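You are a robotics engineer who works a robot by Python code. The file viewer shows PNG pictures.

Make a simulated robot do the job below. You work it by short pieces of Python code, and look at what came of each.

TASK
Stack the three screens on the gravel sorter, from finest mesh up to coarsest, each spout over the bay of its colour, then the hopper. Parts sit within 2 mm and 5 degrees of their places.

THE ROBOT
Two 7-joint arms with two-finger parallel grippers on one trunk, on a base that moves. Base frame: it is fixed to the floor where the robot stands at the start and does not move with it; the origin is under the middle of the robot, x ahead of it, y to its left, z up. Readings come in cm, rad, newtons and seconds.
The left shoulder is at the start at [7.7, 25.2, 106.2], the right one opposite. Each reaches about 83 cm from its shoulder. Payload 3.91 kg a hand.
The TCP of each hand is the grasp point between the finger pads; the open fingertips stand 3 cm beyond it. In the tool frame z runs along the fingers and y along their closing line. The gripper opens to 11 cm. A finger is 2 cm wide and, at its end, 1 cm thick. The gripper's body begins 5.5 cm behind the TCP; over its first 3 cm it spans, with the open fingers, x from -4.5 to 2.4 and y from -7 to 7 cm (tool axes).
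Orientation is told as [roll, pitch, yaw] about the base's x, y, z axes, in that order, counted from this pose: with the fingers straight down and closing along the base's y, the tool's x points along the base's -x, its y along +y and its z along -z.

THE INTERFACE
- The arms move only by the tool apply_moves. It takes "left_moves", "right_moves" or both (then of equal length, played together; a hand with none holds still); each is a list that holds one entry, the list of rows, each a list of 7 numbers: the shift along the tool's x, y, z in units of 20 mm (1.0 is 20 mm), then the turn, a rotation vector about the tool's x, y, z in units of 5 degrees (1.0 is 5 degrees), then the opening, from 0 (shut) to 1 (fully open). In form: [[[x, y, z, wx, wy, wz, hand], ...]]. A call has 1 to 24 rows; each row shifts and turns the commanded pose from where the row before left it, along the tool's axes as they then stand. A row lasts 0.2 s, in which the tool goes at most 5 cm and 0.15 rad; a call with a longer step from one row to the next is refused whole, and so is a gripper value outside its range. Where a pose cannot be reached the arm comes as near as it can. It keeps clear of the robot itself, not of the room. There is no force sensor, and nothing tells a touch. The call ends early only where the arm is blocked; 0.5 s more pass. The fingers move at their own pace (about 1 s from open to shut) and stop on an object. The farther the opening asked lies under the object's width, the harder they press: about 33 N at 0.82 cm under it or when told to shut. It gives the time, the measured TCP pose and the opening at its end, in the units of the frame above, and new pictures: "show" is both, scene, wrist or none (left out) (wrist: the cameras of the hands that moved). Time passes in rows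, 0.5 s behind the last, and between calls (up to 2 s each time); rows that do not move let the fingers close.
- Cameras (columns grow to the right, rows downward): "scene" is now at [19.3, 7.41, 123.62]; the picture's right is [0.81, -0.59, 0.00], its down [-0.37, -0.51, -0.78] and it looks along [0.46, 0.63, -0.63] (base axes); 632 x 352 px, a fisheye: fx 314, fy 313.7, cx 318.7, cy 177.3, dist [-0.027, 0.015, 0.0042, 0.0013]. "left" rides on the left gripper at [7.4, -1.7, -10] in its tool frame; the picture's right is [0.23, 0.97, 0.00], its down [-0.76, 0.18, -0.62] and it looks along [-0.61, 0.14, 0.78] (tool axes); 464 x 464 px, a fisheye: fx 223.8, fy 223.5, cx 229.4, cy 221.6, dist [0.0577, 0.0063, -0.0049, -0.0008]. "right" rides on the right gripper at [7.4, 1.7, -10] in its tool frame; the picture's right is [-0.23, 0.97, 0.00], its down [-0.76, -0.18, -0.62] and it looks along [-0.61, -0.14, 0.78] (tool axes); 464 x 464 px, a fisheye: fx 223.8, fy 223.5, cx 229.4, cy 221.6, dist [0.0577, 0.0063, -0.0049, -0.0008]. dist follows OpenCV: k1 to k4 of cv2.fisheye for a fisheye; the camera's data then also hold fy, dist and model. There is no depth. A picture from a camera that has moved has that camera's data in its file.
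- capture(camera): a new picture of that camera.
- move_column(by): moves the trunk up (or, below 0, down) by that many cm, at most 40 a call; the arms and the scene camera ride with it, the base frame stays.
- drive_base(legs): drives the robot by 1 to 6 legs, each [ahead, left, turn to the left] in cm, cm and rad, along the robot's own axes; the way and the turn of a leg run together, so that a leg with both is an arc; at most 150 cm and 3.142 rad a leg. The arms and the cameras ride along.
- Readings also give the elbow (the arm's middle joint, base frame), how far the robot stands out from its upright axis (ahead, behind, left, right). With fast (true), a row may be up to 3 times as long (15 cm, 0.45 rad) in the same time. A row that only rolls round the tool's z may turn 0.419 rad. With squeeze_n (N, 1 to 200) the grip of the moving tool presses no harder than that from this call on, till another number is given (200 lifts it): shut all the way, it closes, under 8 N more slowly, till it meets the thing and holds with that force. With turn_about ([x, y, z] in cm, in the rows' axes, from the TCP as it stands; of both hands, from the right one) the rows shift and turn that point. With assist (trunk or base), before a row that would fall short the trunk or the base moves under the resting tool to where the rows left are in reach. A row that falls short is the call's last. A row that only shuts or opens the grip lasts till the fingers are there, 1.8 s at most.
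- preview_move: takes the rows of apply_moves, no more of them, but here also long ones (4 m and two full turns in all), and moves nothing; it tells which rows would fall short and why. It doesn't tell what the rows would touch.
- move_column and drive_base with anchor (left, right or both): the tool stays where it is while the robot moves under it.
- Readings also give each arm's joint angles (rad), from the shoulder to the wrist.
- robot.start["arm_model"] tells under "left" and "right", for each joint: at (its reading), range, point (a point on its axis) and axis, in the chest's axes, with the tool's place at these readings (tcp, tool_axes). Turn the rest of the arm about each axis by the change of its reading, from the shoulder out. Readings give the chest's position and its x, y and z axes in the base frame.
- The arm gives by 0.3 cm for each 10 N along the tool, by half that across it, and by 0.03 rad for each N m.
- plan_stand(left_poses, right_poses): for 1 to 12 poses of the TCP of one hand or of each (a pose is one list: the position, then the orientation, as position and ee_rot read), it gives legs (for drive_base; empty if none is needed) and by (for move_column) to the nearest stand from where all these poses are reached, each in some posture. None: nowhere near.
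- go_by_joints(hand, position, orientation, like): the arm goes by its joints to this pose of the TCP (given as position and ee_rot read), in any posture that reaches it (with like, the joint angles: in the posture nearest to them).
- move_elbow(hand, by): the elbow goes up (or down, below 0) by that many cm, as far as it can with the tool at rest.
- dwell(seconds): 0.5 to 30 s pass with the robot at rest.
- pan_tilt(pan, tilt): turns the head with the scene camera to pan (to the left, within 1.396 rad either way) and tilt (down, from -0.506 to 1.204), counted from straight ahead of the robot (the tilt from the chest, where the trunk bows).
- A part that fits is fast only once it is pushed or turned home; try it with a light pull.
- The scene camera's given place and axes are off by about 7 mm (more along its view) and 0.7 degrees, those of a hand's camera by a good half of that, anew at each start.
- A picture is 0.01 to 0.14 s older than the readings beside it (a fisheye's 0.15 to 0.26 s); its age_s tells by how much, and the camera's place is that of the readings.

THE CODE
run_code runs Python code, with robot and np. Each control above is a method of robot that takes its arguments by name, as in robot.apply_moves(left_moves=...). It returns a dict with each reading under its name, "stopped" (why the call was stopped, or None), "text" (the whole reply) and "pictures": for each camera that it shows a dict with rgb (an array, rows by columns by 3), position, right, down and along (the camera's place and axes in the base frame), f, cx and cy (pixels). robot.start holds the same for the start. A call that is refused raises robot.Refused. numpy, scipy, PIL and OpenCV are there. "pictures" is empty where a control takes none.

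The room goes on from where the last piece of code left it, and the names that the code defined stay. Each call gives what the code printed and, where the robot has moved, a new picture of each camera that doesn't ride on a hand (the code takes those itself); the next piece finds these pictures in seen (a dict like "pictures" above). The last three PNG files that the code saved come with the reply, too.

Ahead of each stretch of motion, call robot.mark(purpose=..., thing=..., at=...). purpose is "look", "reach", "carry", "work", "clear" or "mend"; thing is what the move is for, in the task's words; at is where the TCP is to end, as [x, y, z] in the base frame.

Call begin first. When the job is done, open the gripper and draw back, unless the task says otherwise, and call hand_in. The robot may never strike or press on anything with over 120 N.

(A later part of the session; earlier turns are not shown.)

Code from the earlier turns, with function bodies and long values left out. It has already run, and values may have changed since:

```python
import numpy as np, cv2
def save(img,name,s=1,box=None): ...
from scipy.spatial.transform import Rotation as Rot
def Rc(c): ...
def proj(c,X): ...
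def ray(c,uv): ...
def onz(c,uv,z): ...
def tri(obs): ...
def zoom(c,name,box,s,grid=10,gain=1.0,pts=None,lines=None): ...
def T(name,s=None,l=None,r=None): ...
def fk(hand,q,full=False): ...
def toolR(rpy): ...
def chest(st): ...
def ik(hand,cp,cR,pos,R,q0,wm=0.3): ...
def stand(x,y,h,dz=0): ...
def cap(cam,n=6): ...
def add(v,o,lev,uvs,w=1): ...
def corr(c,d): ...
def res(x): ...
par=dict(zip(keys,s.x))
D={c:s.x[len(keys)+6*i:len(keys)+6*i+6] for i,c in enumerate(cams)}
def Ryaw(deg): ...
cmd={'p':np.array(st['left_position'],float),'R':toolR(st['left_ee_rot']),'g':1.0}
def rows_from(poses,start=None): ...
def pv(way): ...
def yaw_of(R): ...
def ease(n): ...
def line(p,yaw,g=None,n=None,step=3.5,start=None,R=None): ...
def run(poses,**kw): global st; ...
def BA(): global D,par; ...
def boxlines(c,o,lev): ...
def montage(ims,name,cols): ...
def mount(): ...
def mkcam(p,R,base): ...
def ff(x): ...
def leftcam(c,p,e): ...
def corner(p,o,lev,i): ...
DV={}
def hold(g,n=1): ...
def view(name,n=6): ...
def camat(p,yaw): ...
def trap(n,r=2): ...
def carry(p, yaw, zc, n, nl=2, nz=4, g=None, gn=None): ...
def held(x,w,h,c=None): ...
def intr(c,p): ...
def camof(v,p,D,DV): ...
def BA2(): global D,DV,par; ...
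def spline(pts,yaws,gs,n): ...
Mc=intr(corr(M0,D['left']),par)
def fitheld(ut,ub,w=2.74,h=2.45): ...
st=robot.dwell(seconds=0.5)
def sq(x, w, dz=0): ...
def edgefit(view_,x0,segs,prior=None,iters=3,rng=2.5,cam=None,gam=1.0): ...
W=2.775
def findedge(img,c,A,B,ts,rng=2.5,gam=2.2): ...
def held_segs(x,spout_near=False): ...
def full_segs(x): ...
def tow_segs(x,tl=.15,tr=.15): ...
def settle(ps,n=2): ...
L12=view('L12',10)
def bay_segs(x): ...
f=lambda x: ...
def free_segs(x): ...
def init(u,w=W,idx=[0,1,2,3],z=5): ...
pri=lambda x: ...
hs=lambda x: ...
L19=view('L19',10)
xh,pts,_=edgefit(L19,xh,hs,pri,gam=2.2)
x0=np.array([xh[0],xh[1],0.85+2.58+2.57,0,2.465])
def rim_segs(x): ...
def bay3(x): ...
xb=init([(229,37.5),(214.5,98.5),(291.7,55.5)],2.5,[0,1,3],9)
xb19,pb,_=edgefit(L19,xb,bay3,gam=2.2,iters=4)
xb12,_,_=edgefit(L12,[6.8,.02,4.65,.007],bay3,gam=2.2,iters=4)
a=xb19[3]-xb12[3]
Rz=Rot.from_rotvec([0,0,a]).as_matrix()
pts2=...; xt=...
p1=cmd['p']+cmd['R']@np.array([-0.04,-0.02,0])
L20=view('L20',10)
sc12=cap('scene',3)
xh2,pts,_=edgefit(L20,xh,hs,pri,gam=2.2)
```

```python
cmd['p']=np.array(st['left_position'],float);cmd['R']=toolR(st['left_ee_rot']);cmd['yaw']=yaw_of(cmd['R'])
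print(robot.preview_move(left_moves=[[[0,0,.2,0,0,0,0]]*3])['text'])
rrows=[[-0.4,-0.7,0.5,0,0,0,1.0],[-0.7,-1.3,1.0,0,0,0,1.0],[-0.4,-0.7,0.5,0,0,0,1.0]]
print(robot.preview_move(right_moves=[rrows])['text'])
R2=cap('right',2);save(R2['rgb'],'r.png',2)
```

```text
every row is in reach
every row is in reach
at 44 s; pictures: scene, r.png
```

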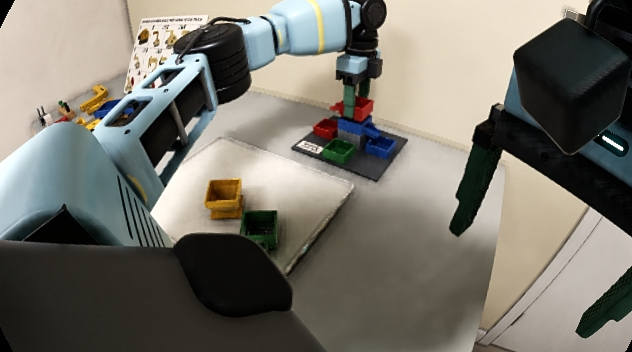

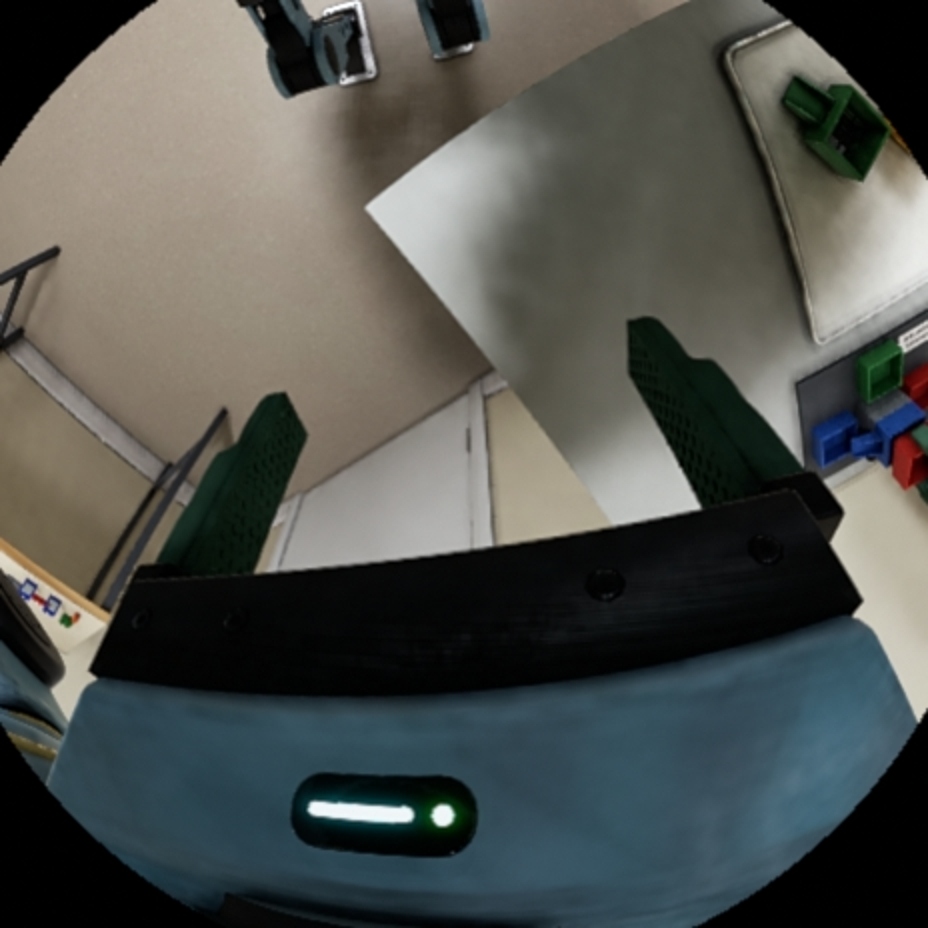

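```python
robot.mark(purpose='mend',thing='idle right hand, away from the body after it stopped a move',at=[58.4,-5.4,106])
rrows=[[-0.4,-1,0.5,0,0,0,1.0],[-0.7,-2,1.0,0,0,0,1.0],[-0.4,-1,0.5,0,0,0,1.0],[0,0,0,0,0,0,1.0]]
st=robot.apply_moves(right_moves=[rrows]);print(st['text'])
L21=view('L21',10)
xb21,pb,_=edgefit(L21,xb19+[0,0,-1.3,0],bay3,gam=2.2,iters=4);print('bay now',xb21,np.degrees(xb21[3]))
a=xb21[3]-xb12[3];Rz=Rot.from_rotvec([0,0,a]).as_matrix()
xq=xb21[:3]+Rz@(np.array([.034,.01,.844])-xb12[:3]);print('blue rim from bay',xq,np.degrees(a))
x0=np.array([-.09,-.01,xq[2],0,2.465])
zoom(L21,'l.png',(190,110,295,165),12,gain=1.8,lines=[proj(Mc,np.linspace(A,B,8)) for A,B,_,_ in full_segs(x0)])
```

```text
t: 45.3
left_position: [81.19, 47.7, 95.65]
left_ee_rot: [0.003, 0.004, -1.198]
left_grip_width: 5.52
left_joint angles: [-0.826, 2.285, 1.475, 0.85, 1.628, -1.688, -1.206]
left_elbow: [50.41, 44.52, 110.93]
right_position: [58.25, -5.27, 105.94]
right_ee_rot: [0.0, 0.001, 0.003]
right_grip_width: 11.01
right_joint angles: [2.443, 0.269, -1.335, 1.847, -1.183, 1.78, -1.487]
right_elbow: [57.95, -35.09, 117.49]
right joints allow a turn about the tool's z of: [4.712, -1.571]
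trunk travel left (down, up): [-32.7, 18.7]
robot x, y, heading: [19.29, -4.07, -0.001]
stands out: [67.9, 31.0, 60.5, 37.2]
chest position: [25.56, -4.04, 107.78]
chest axes: [[0.8483, -0.0001, -0.5296], [0.0, 1.0, -0.0002], [0.5296, 0.0002, 0.8483]]
head pan, tilt: [0.939, 0.684]
res [(26, -0.06, 0.07), (23, 0.07, 0.06), (27, 0.07, 0.09), (24, -0.09, 0.06), (21, 0.1, 0.14), (18, -0.12, 0.31), (6, 0.04, 0.05), (5, 0.01, 0.06)]
bay now [6.66 0.03 8.3  0.01] 0.5553147533915095
blue rim from bay [-0.11  0.01  4.52] 0.06993231941648505
at 45 s; pictures: scene, l.png
```

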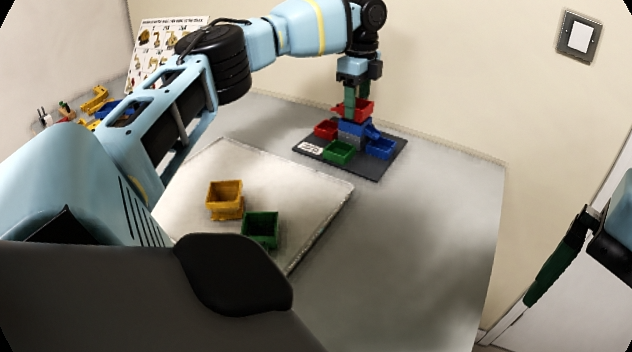

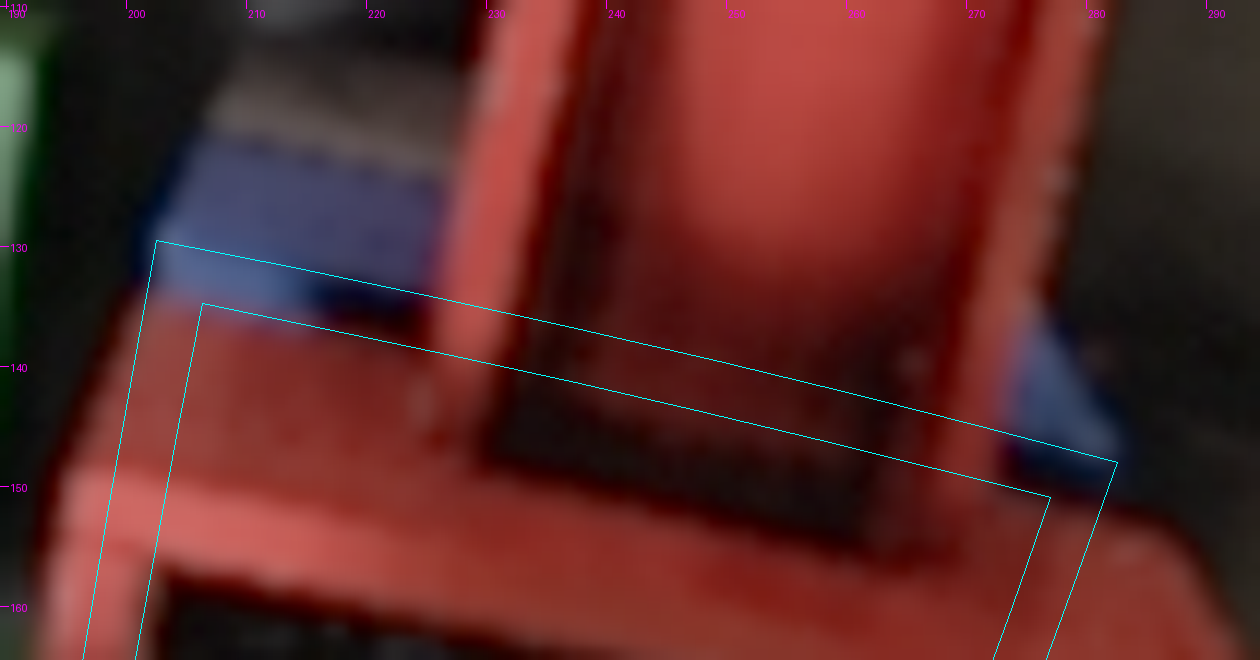

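```python
cmd['p']=np.array([81.16,47.69,95.65])
robot.mark(purpose='carry',thing='red screen onto the blue screen',at=[81.16,47.69,94.5])
p1=cmd['p']+cmd['R']@np.array([-0.02,0.02,0])
run(settle([(np.r_[p1[:2],z],cmd['R'],0.0) for z in (95.3,94.9,94.55,94.2)]))
L22=view('L22',10);sc12=cap('scene',3)
xh2,pts,_=edgefit(L22,xh,hs,pri,gam=2.2);print(xh2[:3],np.degrees(xh2[3:6]),xh2[6:])
xb22,pb,_=edgefit(L22,xb21+[0,0,-1.1,0],bay3,gam=2.2,iters=4)
a=xb22[3]-xb12[3];Rz=Rot.from_rotvec([0,0,a]).as_matrix()
xq=xb22[:3]+Rz@(np.array([.034,.01,.844])-xb12[:3]);print('blue rim from bay',xq,np.degrees(a))
zoom(L22,'r.png',(175,85,310,250),7,gain=1.8)
zoom(sc12,'a.png',(310,80,400,160),12,gain=1.4)
```

```text
t 46.5 stopped None pos [81.17, 47.6, 94.6] err [-0.02 -0.08  0.4 ] rot [  0.     0.11 -68.58] w 5.52 q [-0.843, 2.279, 1.471, 0.857, 1.634, -1.665, -1.204] chest [25.51, -4.09, 107.79]
res [(4, -0.11, 0.07), (5, -0.19, 0.15), (5, -0.02, 0.25), (5, 0.21, 0.37), (5, -0.18, 0.14), (7, -0.03, 0.11), (38, -0.01, 0.13), (31, -0.01, 0.12), (7, 0.01, 0.08), (5, -0.04, 0.08), (31, 0.03, 0.19)]
[-0.12  0.02  0.9 ] [ 0.97 -0.08  0.09] [2.48 2.47]
res [(27, -0.03, 0.07), (24, 0.06, 0.1), (29, 0.05, 0.07), (25, -0.05, 0.08), (25, 0.02, 0.16), (19, -0.13, 0.32), (6, -0.02, 0.04), (6, 0.01, 0.22)]
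blue rim from bay [-0.11 -0.01  3.4 ] 0.15146167637888747
at 47 s; pictures: scene, r.png, a.png
```

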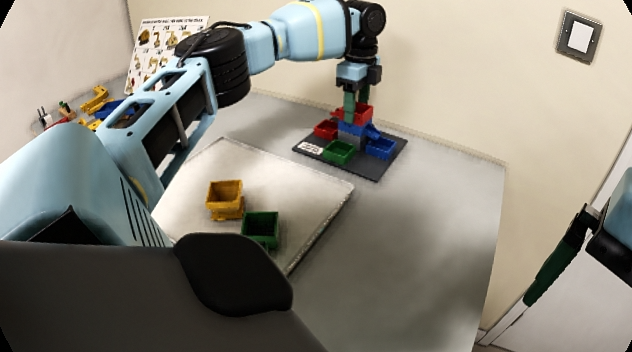

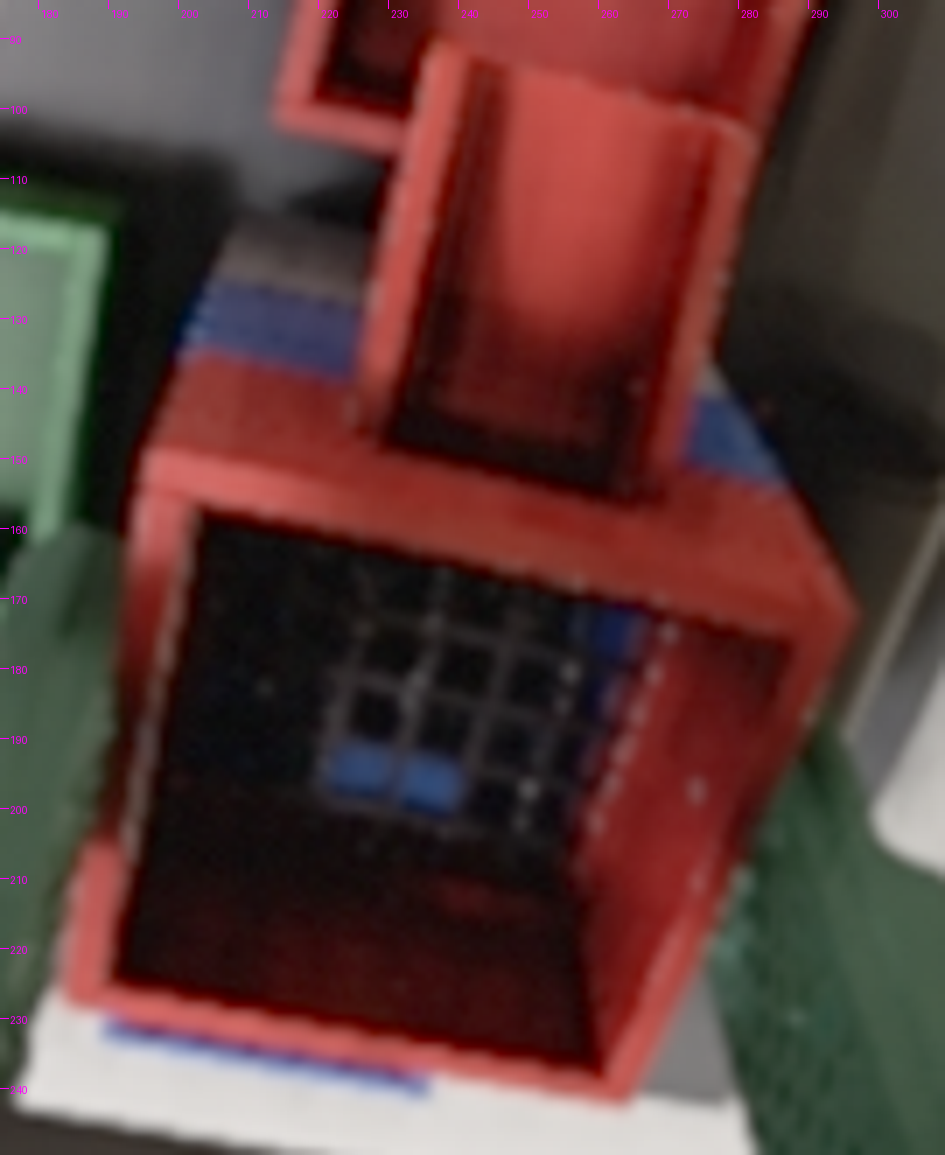

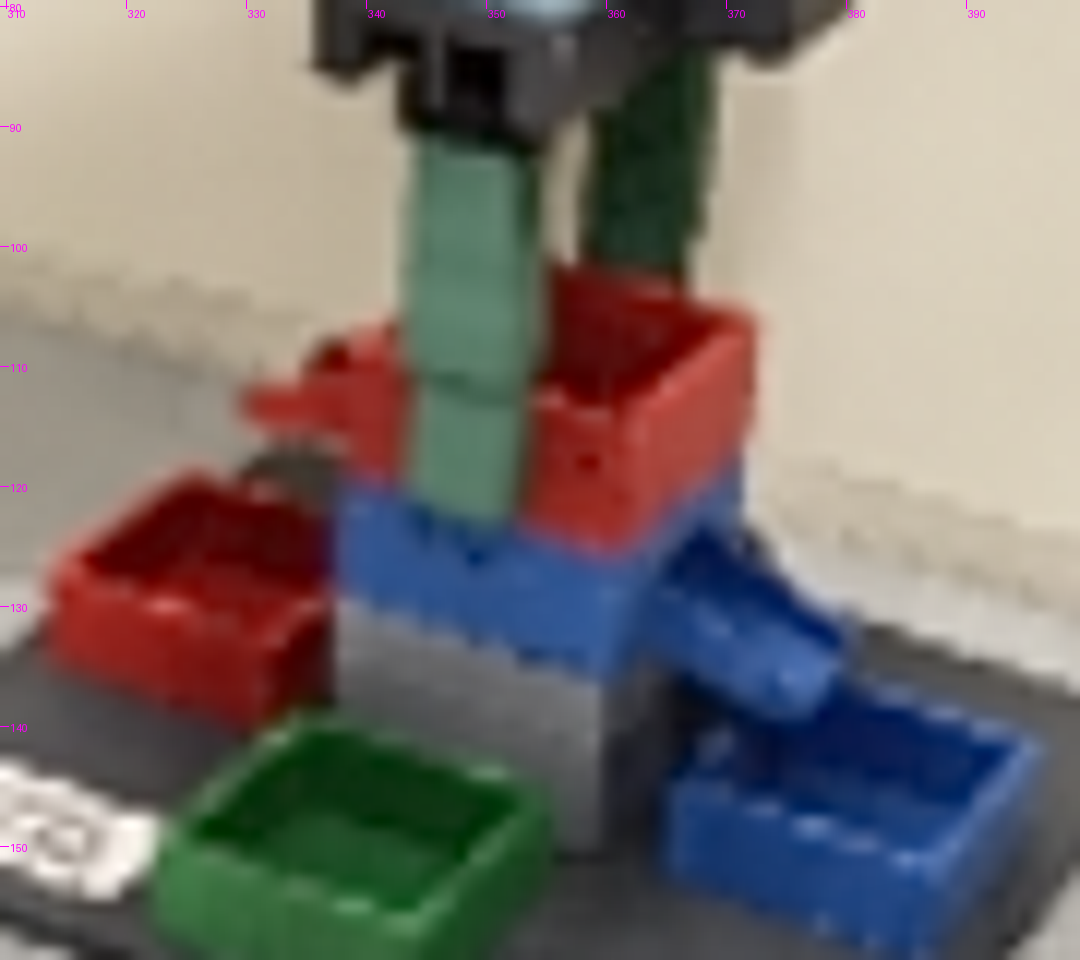

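```python
robot.mark(purpose='clear',thing='red screen seated on the blue screen',at=[81.2,47.7,99])
pz=np.r_[p1[:2],94.5]
run([(pz,cmd['R'],0.0),(pz,cmd['R'],0.7)])
ps=carry((50.65,35.25,92.8),56.0,99.0,20,nl=3,nz=4)
print(np.abs(np.array(rows_from(ps))).max(0))
pr=robot.preview_move(left_moves=[rows_from(ps+[(np.array([50.65,35.25,88.4]),ps[-1][1],.7)])]);print(pr['text'])
if 'every row is in reach' in pr['text']:
    robot.mark(purpose='reach',thing='green screen (coarsest mesh)',at=[50.65,35.25,88.4])
    run(settle(ps));print(st['left_elbow'])
    L23=view('L23');c=camof('L23',par,D,DV);sc13=cap('scene',3)
    zoom(L23,'l.png',(60,20,390,270),4,gain=1.8,lines=boxlines(c,'g','top'))
    zoom(sc13,'a.png',(300,85,410,170),10,gain=1.4)
```

```text
t 47.2 stopped None pos [81.16, 47.6, 94.6] err [-0.03 -0.08  0.1 ] rot [  0.     0.11 -68.58] w 7.71 q [-0.841, 2.278, 1.47, 0.86, 1.635, -1.665, -1.203] chest [25.54, -4.07, 107.78]
[1.03 1.03 0.75 0.03 0.05 1.56 0.7 ]
every row is in reach
t 51.8 stopped None pos [50.71, 35.4, 92.96] err [0.06 0.15 0.16] rot [ 0.29 -0.06 56.09] w 7.71 q [-0.562, 1.487, 1.358, 2.428, 1.728, -1.756, 1.768] chest [25.47, -4.12, 107.49]
[27.37, 54.59, 105.8]
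at 52 s; pictures: scene, l.png, a.png
```

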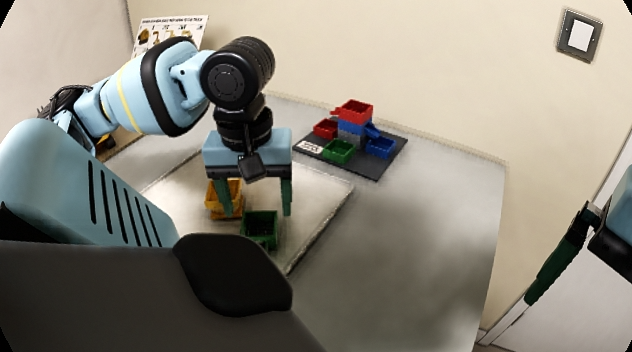

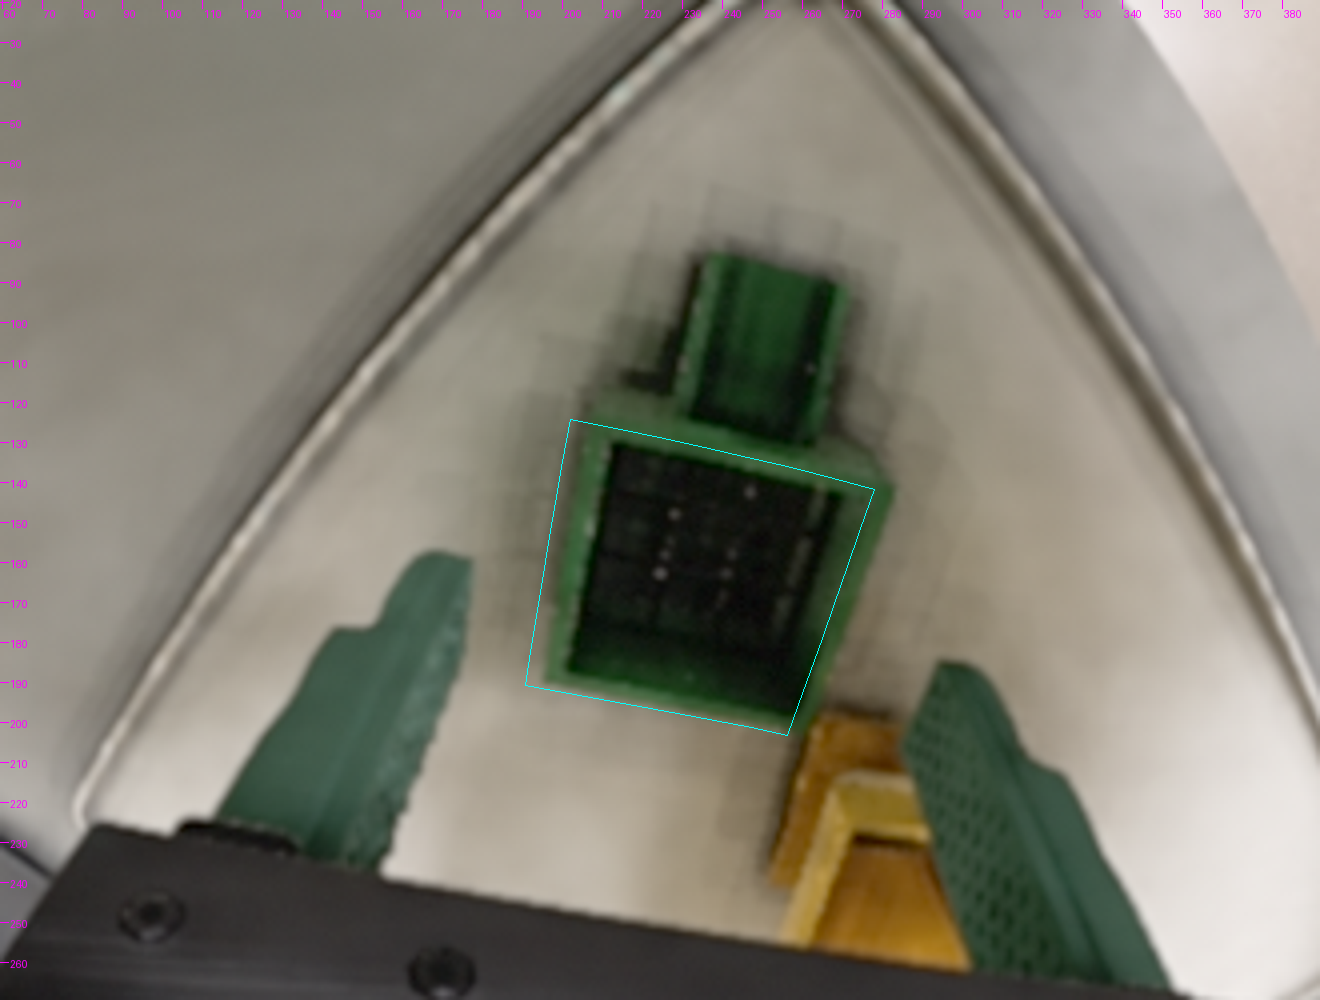

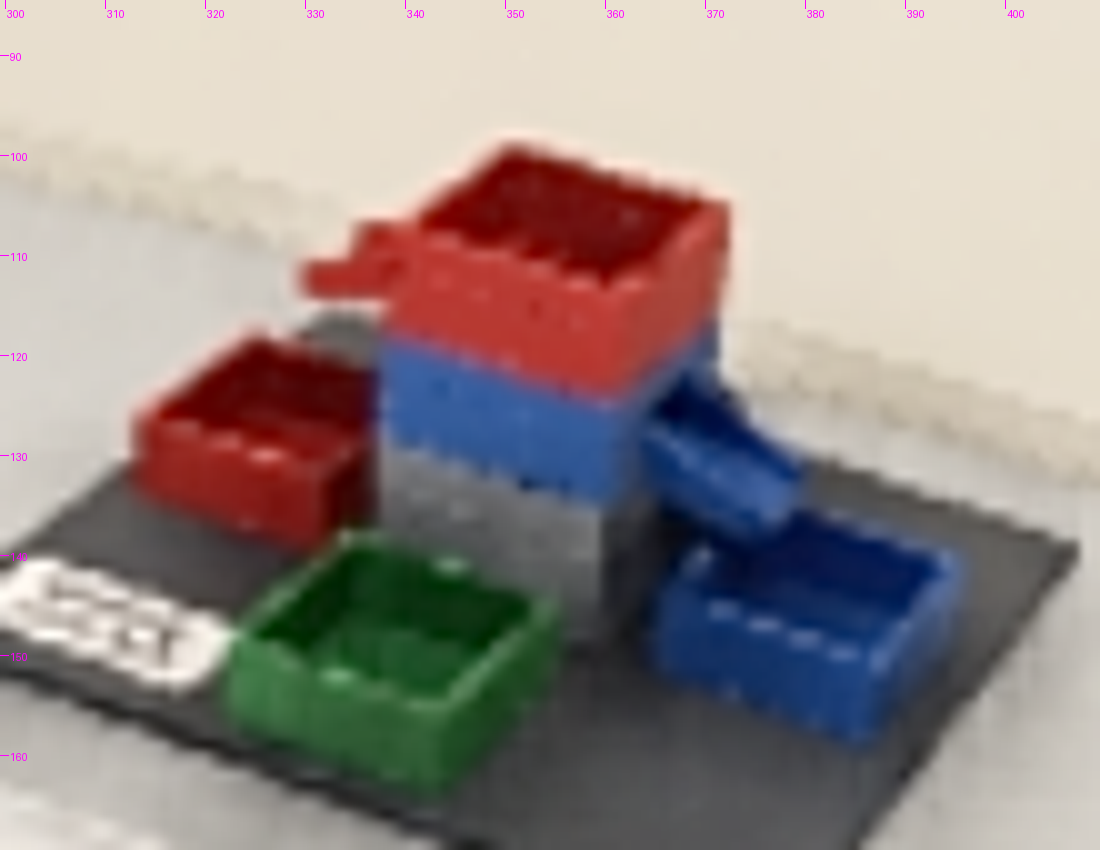

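```python
xi=init([(206,124.5),(195,190),(260,202.5),(283,141.5)]);print(xi)
xg,pts,_=edgefit(L23,np.r_[xi,0,0,2.58,2.46],free_segs,pri,gam=2.2,rng=2);print(xg[:3],np.degrees(xg[3:6]),xg[6:])
zoom(L23,'l.png',(180,75,300,215),7,gain=2,pts=pts)
```

```text
[ 0.07  0.14  5.57 -0.  ]
res [(12, -0.07, 0.53), (29, 0.08, 0.44), None, (2, 0.05, 0.15), (29, -0.04, 0.21), (5, -0.13, 0.19), (6, -0.32, 0.45), (3, 0.52, 0.74), (31, 0.09, 0.23)]
[0.28 0.15 5.11] [0.04 0.15 0.27] [1.97 2.43]
at 52 s; pictures: l.png
```

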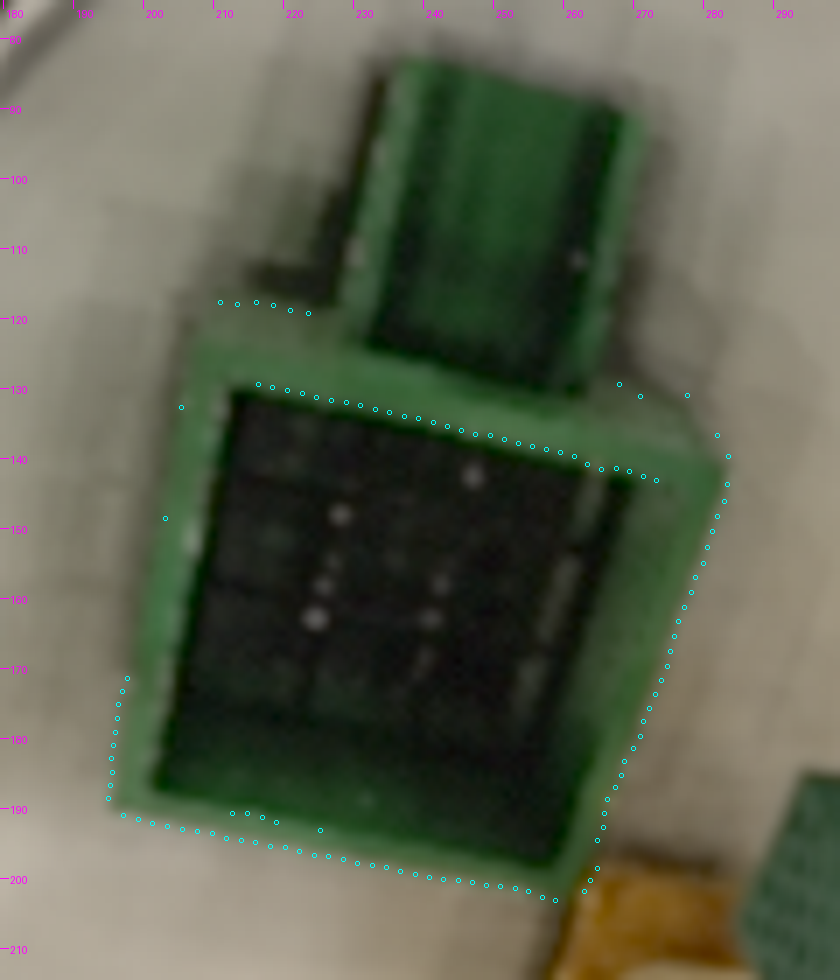

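```python
tgt=cmd['p']+cmd['R']@np.array([0.2,0.15,4.45]);print(tgt)
ps=line(tgt,cmd['yaw'],0.64,n=4);R_=ps[-1][1]
ps+=[(tgt,R_,0.64),(tgt,R_,0.0),(tgt,R_,0.0)]
r=run(ps)
if not r['stopped'] and 5.3<r['left_grip_width']<5.7:
    robot.mark(purpose='carry',thing='green screen onto the red screen',at=[81.2,47.6,97.1])
    run([(tgt+[0,0,z],R_,0.0) for z in (0.4,1.3,2.8,4.4,5.6)])
L24=view('L24')
xh,pts,_=edgefit(L24,[0.03,0,.83,0,0,0,2.55,2.45],hs,pri,gam=2.2);print(xh[:3],np.degrees(xh[3:6]),xh[6:])
zoom(L24,'l.png',(160,75,320,255),6,gain=1.6,pts=pts)
```

```text
[50.41 35.17 88.35]
t 53.9 stopped None pos [50.37, 35.19, 88.46] err [-0.04  0.02  0.11] rot [-0.06  0.23 55.86] w 5.51 q [-0.749, 1.457, 1.361, 2.457, 1.593, -1.625, 1.752] chest [25.46, -3.97, 107.56]
t 55.3 stopped None pos [50.5, 35.13, 93.91] err [ 0.09 -0.04 -0.04] rot [-0.06  0.23 55.86] w 5.51 q [-0.623, 1.487, 1.459, 2.429, 1.763, -1.772, 1.773] chest [25.46, -3.97, 107.56]
res [(4, -0.03, 0.13), (6, 0.14, 0.2), (5, 0.17, 0.26), (5, -0.11, 0.29), (6, 0.08, 0.04), (8, 0.06, 0.13), (38, -0.02, 0.31), None, (7, 0.1, 0.09), (5, -0.12, 0.04), (37, 0.0, 0.14)]
[-0.1   0.03  0.87] [-0.23 -0.2   0.23] [2.6  2.46]
at 55 s; pictures: scene, l.png
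```

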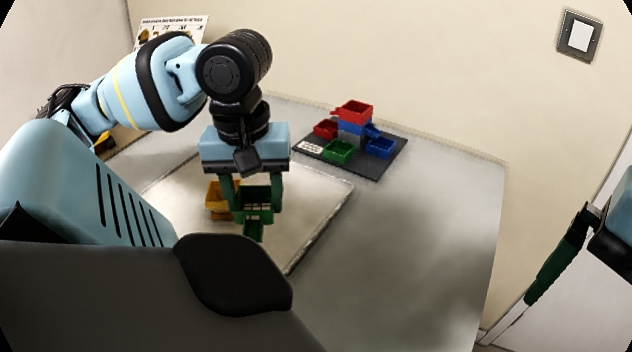

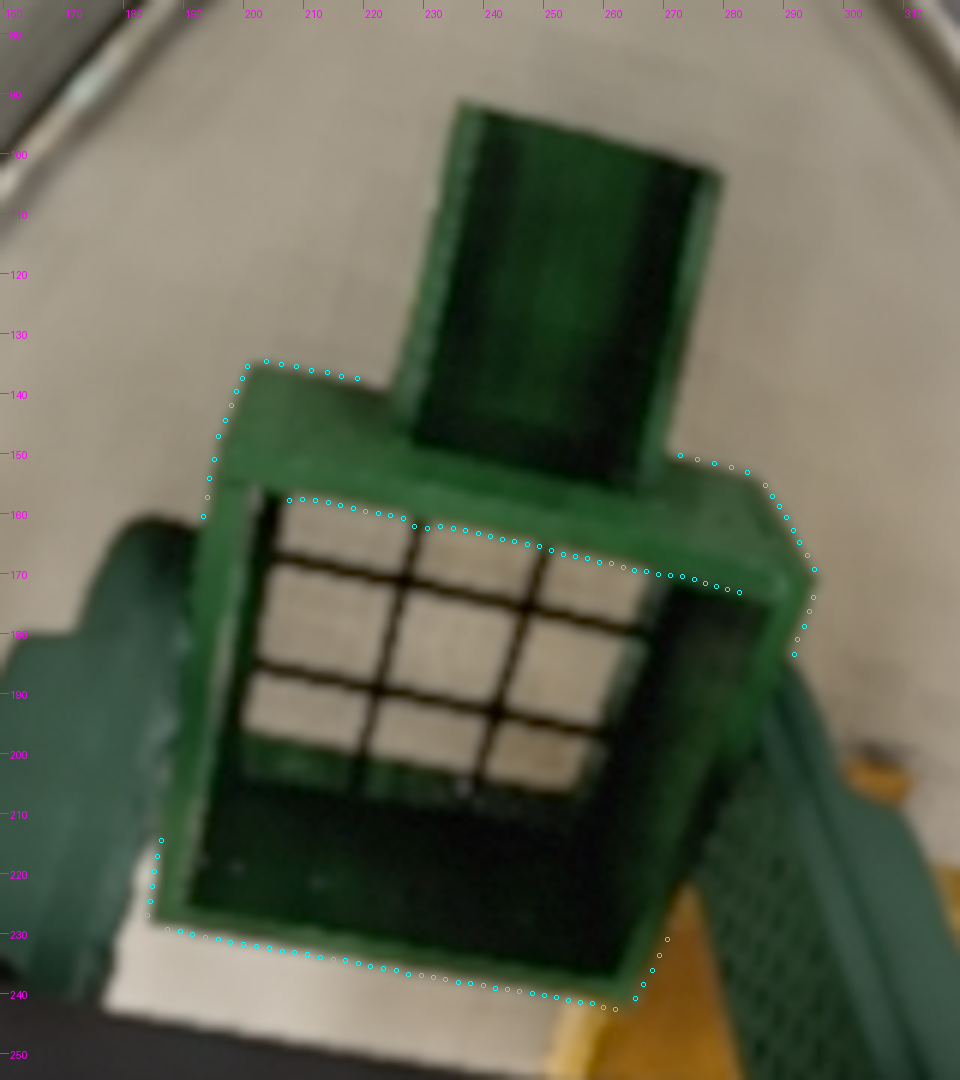

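```python
ps=carry((81.14,47.53,99.6),21.3,100.3,14,nl=0,nz=5)
print(np.abs(np.array(rows_from(ps))).max(0))
run(settle(ps));print(st['left_elbow'])
L25=view('L25',10);sc14=cap('scene',3)
xh,pts,_=edgefit(L25,xh,hs,pri,gam=2.2);print(xh[:3],np.degrees(xh[3:6]),xh[6:])
x0=np.array([xh[0],xh[1],0.85+2.58+2.45,0,2.465])
zoom(L25,'l.png',(180,85,310,175),10,gain=1.8,lines=[proj(Mc,np.linspace(A,B,8)) for A,B,_,_ in full_segs(x0)])
zoom(L25,'r.png',(100,20,380,270),5,gain=1.5)
```

```text
[1.27 0.69 0.79 0.   0.   0.53 0.  ]
t 58.6 stopped None pos [81.18, 47.51, 99.71] err [ 0.04 -0.02  0.11] rot [ 0.06  0.11 21.2 ] w 5.51 q [-0.726, 2.321, 1.429, 0.794, 1.66, -1.756, 0.339] chest [25.47, -4.07, 107.4]
[51.05, 43.39, 112.75]
res [(4, 0.08, 0.11), (6, 0.12, 0.25), (5, -0.02, 0.08), (5, 0.09, 0.14), (6, 0.13, 0.09), (7, 0.04, 0.1), (38, -0.0, 0.09), None, (6, -0.0, 0.12), (5, -0.01, 0.08), (37, 0.0, 0.1)]
[-0.13  0.03  0.92] [-0.07 -0.1  -0.06] [2.57 2.49]
at 59 s; pictures: scene, l.png, r.png
```

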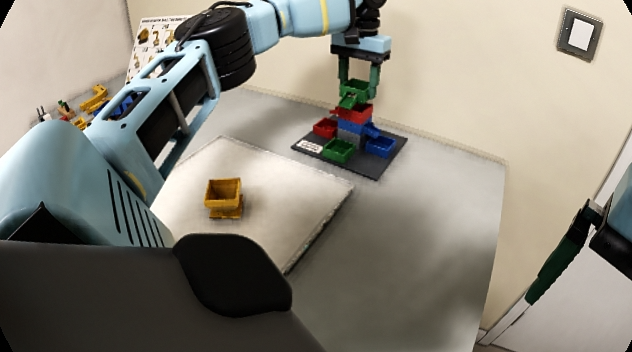

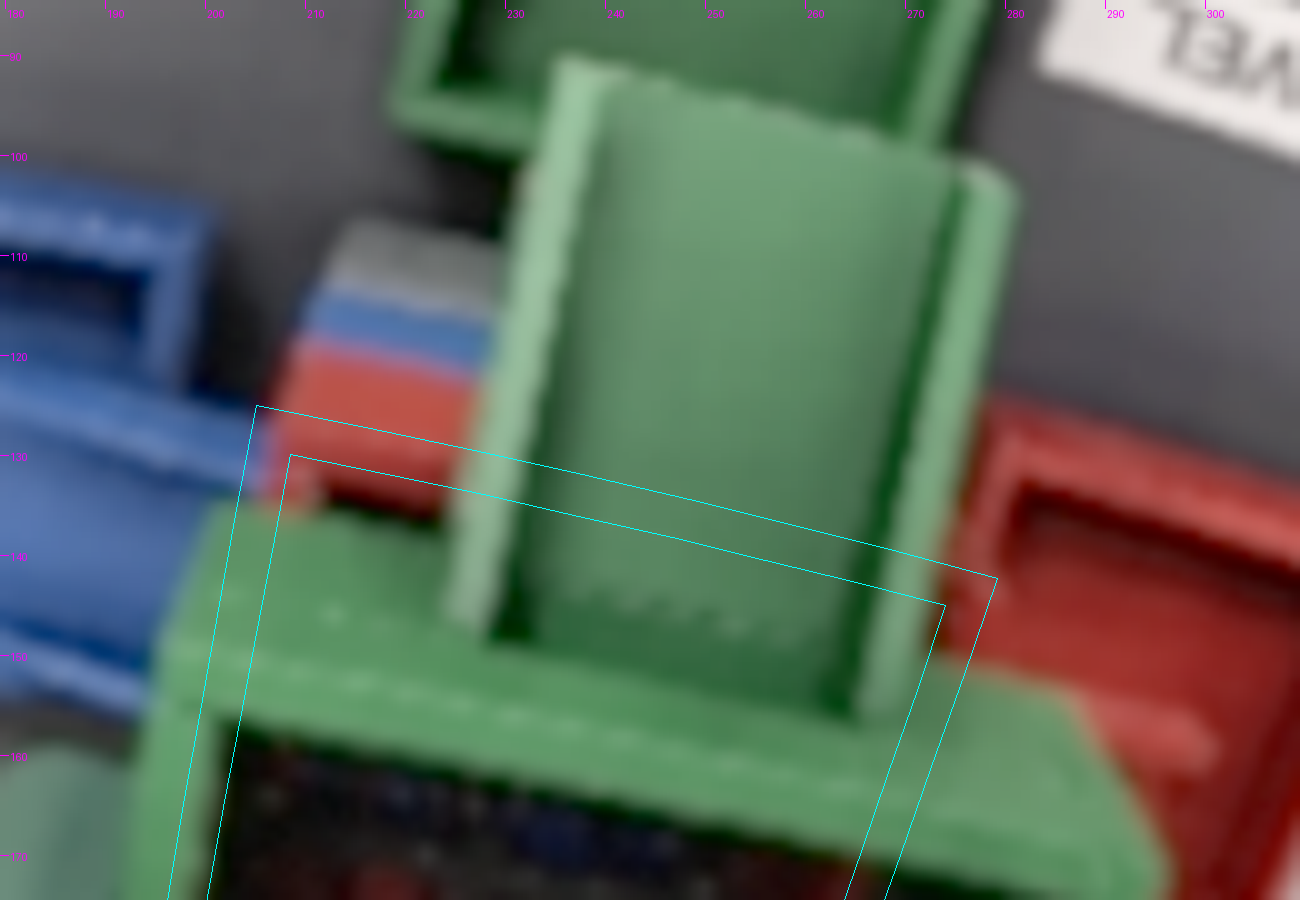

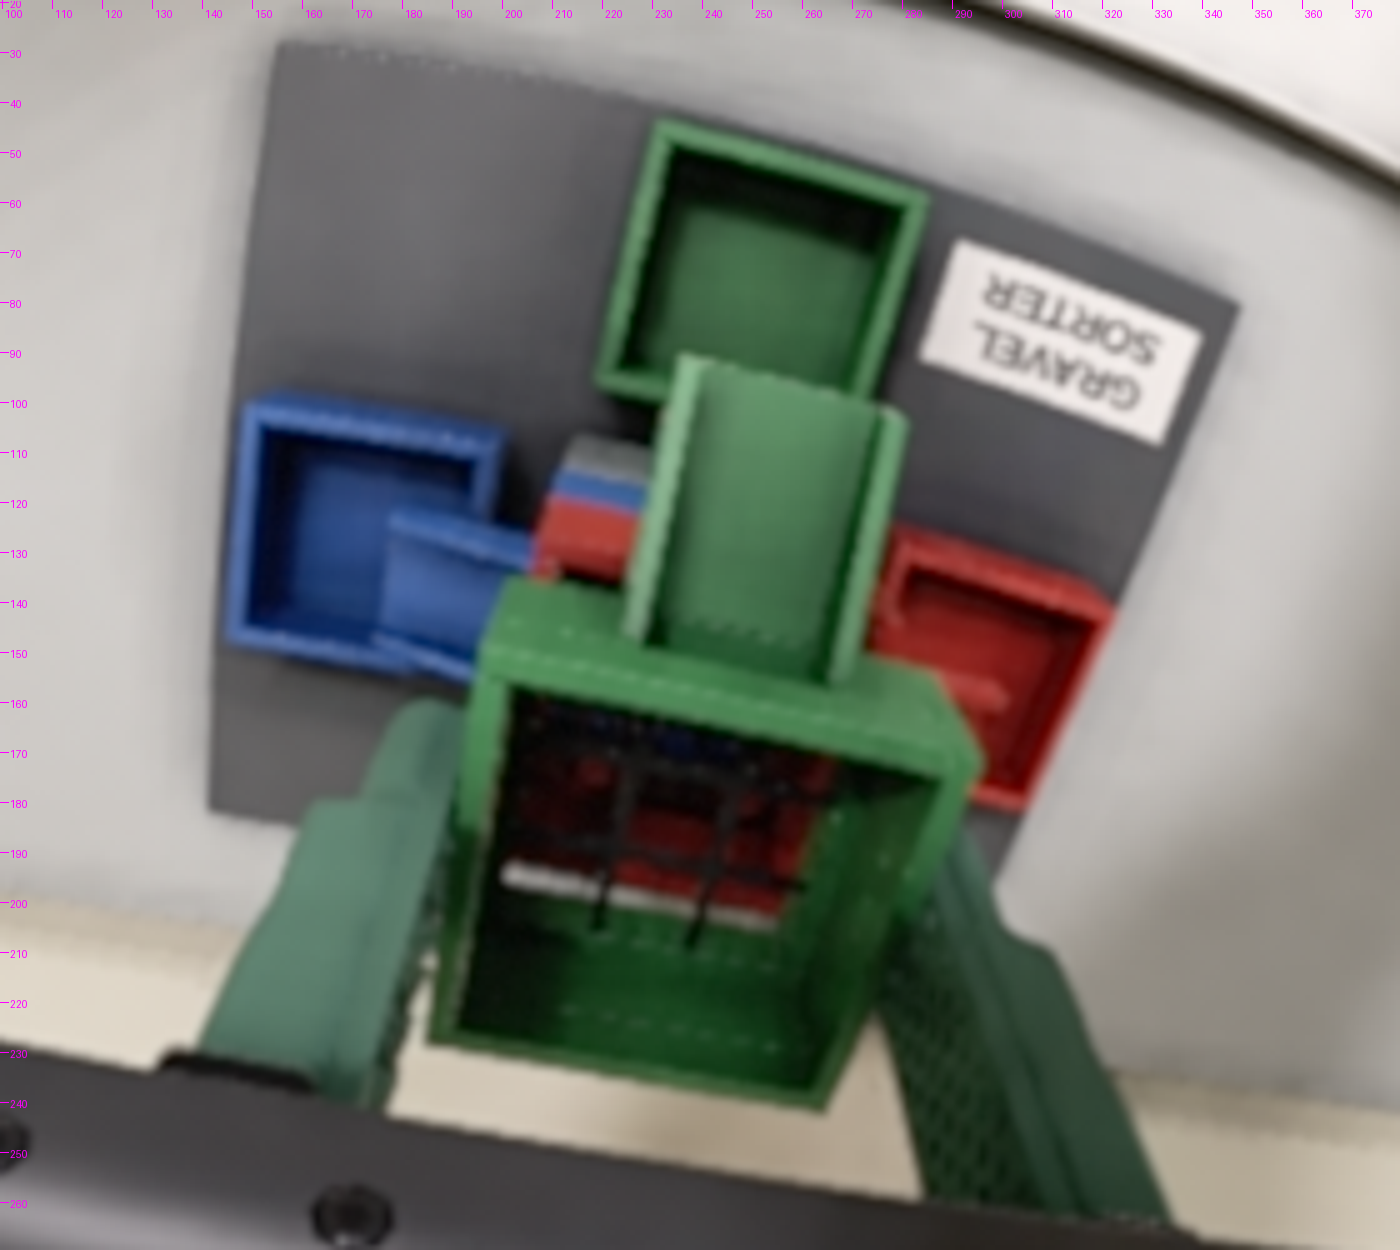

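```python
xb=init([(231,42.5),(218,96.5),(285.7,58)],2.5,[0,1,3],12)
xb25,pb,_=edgefit(L25,xb,bay3,gam=2.2,iters=4);print('bay now',xb25,np.degrees(xb25[3]))
def from_bay(xb,lev):
    a=xb[3]-xb12[3];Rz=Rot.from_rotvec([0,0,a]).as_matrix()
    return xb[:3]+Rz@(np.array([.034,.01,.844-2.58*lev])-xb12[:3]),np.degrees(a)
print(from_bay(xb25,1))
def stack_segs(x):
    T_=sq(x[:4],W);I=sq(x[:4],2.465);B1=sq(x[:4],W,2.58);B2=sq(x[:4],W,5.16)
    return [(T_[0],T_[1],.03,.1),(T_[0],B2[0],.05,.9),(I[0],I[3],.03,.17),(B1[0],B1[3],.04,.24),(B2[0],B2[3],.04,.24)]
xq=from_bay(xb25,1)[0]
xt,pts2,ln=edgefit(L25,np.r_[xq,0],stack_segs,lambda x:[x[3]/.005,(x[2]-xq[2])/.05],gam=2.2,rng=2);print('rim',xt[:3],np.degrees(xt[3]))
zoom(L25,'l.png',(195,35,295,145),9,gain=1.5,pts=np.r_[pts2,pb],lines=ln)
```

```text
res [(21, -0.04, 0.05), (19, 0.02, 0.09), (22, 0.01, 0.06), (20, -0.05, 0.07), (18, 0.06, 0.08), (17, -0.03, 0.08), (5, 0.0, 0.09), (4, 0.4, 0.31)]
bay now [ 6.52  0.18 12.1   0.01] 0.4089077552707138
(array([-0.25,  0.18,  5.73]), np.float64(-0.07647467870431068))
res [(2, -0.1, 0.05), (6, -0.06, 0.21), (4, 0.15, 0.11), (6, -0.4, 0.1), (6, 0.34, 0.63)]
rim [-0.16  0.2   5.73] 0.08350463987392223
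at 59 s; pictures: l.png
```

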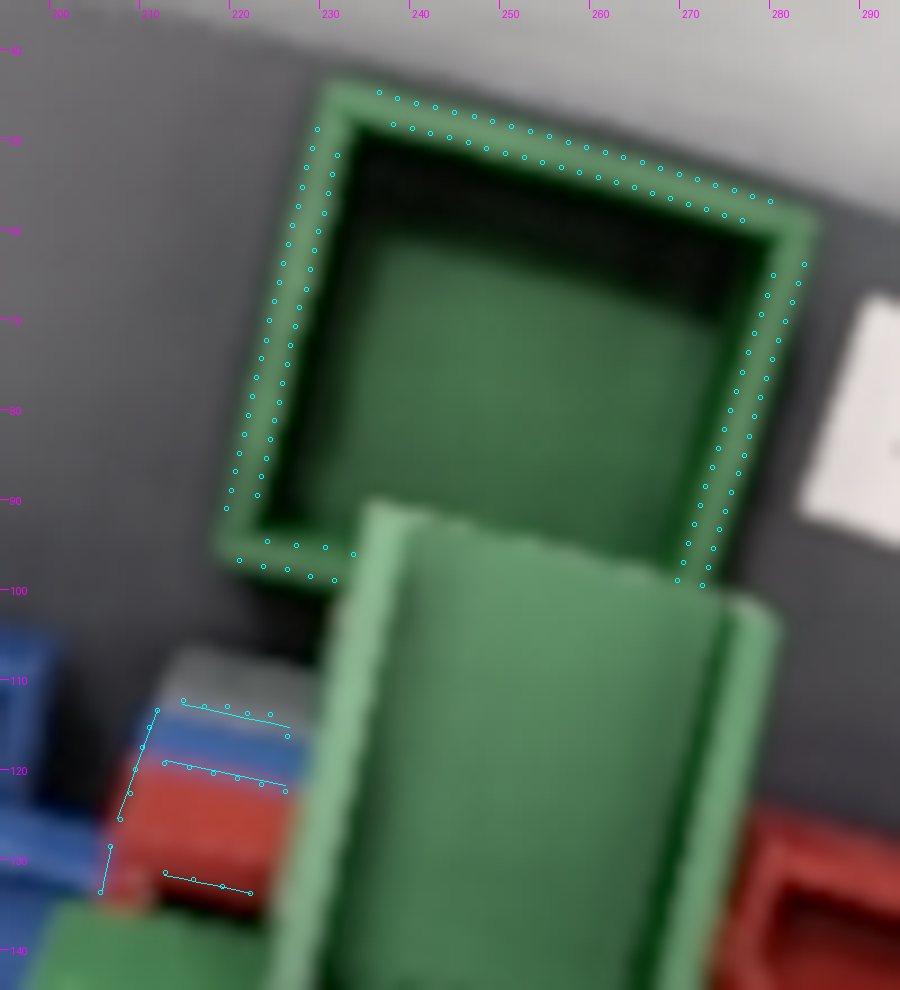

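```python
p2=cmd['p']+cmd['R']@np.array([-0.09,0.16,0]);p2[2]=98.4
run(settle(line(p2,cmd['yaw'],n=2)))
L26=view('L26',10)
xb26,pb,_=edgefit(L26,xb25+[.09,-.16,-1.2,0],bay3,gam=2.2,iters=4);xq=from_bay(xb26,1)[0];print(from_bay(xb26,1))
def stack2(x):
    T_=sq(x[:4],W);B1=sq(x[:4],W,2.58);B2=sq(x[:4],W,5.16)
    return [(T_[0],B2[0],.05,.9),(B1[0],B1[3],.04,.24),(B2[0],B2[3],.04,.24)]
xt,pts2,ln=edgefit(L26,np.r_[xq,0],stack2,lambda x:[x[3]/.005,(x[2]-xq[2])/.05],gam=2.2,rng=2);print('rim',xt[:3],np.degrees(xt[3]))
x0=np.array([-.115,.03,xq[2],0,2.465])
zoom(L26,'l.png',(190,100,295,165),12,gain=1.5,pts=pts2,lines=[proj(Mc,np.linspace(A,B,8)) for A,B,_,_ in full_segs(x0)])
```

```text
t 59.5 stopped None pos [81.29, 47.82, 98.44] err [0.12 0.11 0.04] rot [ 0.06  0.11 21.31] w 5.51 q [-0.744, 2.313, 1.424, 0.801, 1.663, -1.733, 0.339] chest [25.48, -4.08, 107.4]
res [(21, -0.0, 0.08), None, (22, -0.01, 0.07), None, (19, 0.08, 0.07), (17, -0.09, 0.07), (5, -0.11, 0.06), (4, 0.22, 0.08)]
(array([-0.23,  0.18,  5.83]), np.float64(0.029999898340437738))
res [None, None, None]
rim [  1.12 -15.67   5.83] 0.0
at 60 s; pictures: scene, l.png
```

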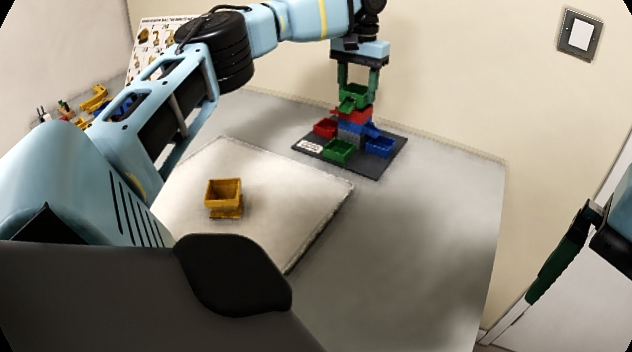

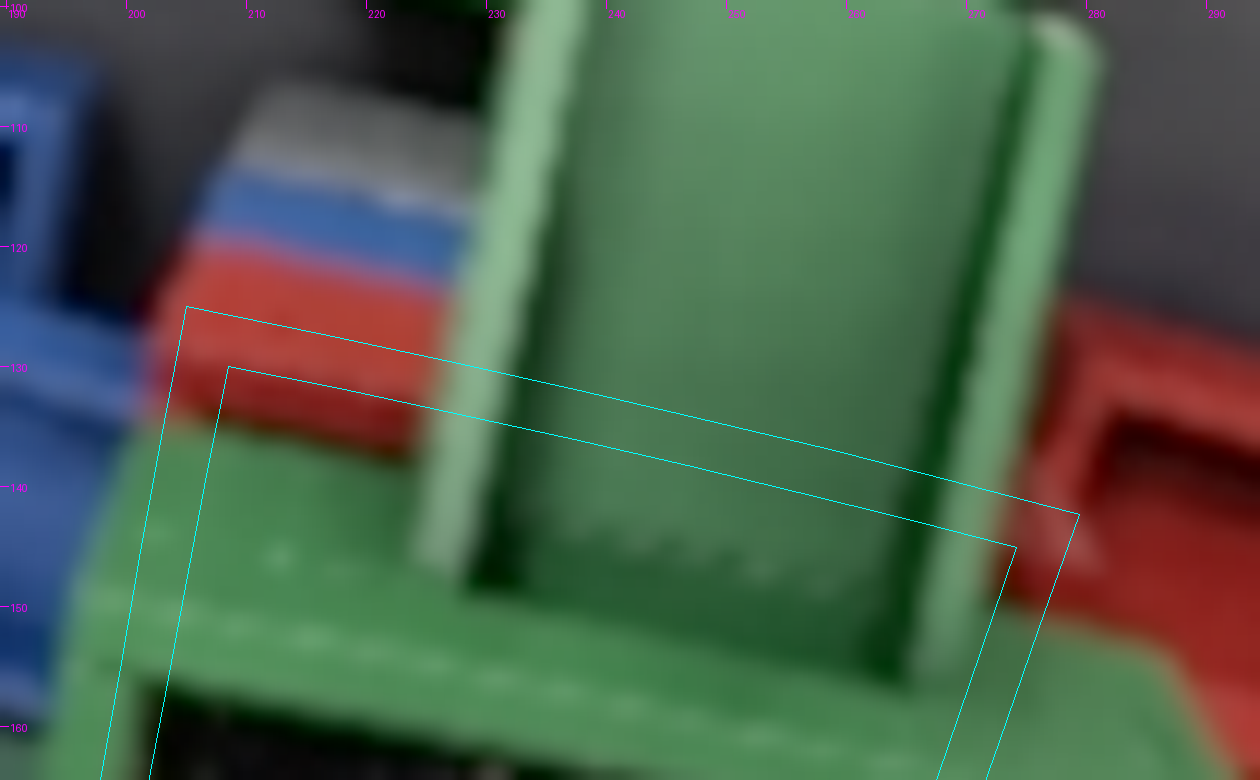

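```python
import io,contextlib
def bayfit(v,x0):
    best=None
    for dx in(-.15,0,.15):
        for dy in(-.15,0,.15):
            with contextlib.redirect_stdout(io.StringIO()):
                try: x,pb,_=edgefit(v,x0+[dx,dy,0,0],bay3,gam=2.2,iters=3,rng=1.5)
                except Exception: continue
            if best is None or len(pb)>len(best[1]): best=(x,pb)
    return best
xb26,pb=bayfit(L26,xb25+[.09,-.16,-1.2,0]);xq=from_bay(xb26,1)[0];print(len(pb),from_bay(xb26,1))
xt,pts2,ln=edgefit(L26,np.r_[xq,0],stack2,lambda x:[x[3]/.005,(x[2]-xq[2])/.05],gam=2.2,rng=2);print('rim',xt[:3],np.degrees(xt[3]))
x0=np.array([-.115,.03,xq[2],0,2.465])
zoom(L26,'l.png',(190,30,295,165),8,gain=1.5,pts=np.r_[pts2,pb],lines=[proj(Mc,np.linspace(A,B,8)) for A,B,_,_ in full_segs(x0)])
```

```text
134 (array([-0.08, -0.07,  4.61]), np.float64(0.08017185193090608))
res [(7, -0.01, 0.17), (7, -0.01, 0.08), (6, 0.21, 0.73)]
rim [-0.02 -0.03  4.61] -0.017413086978633648
at 60 s; pictures: l.png
```

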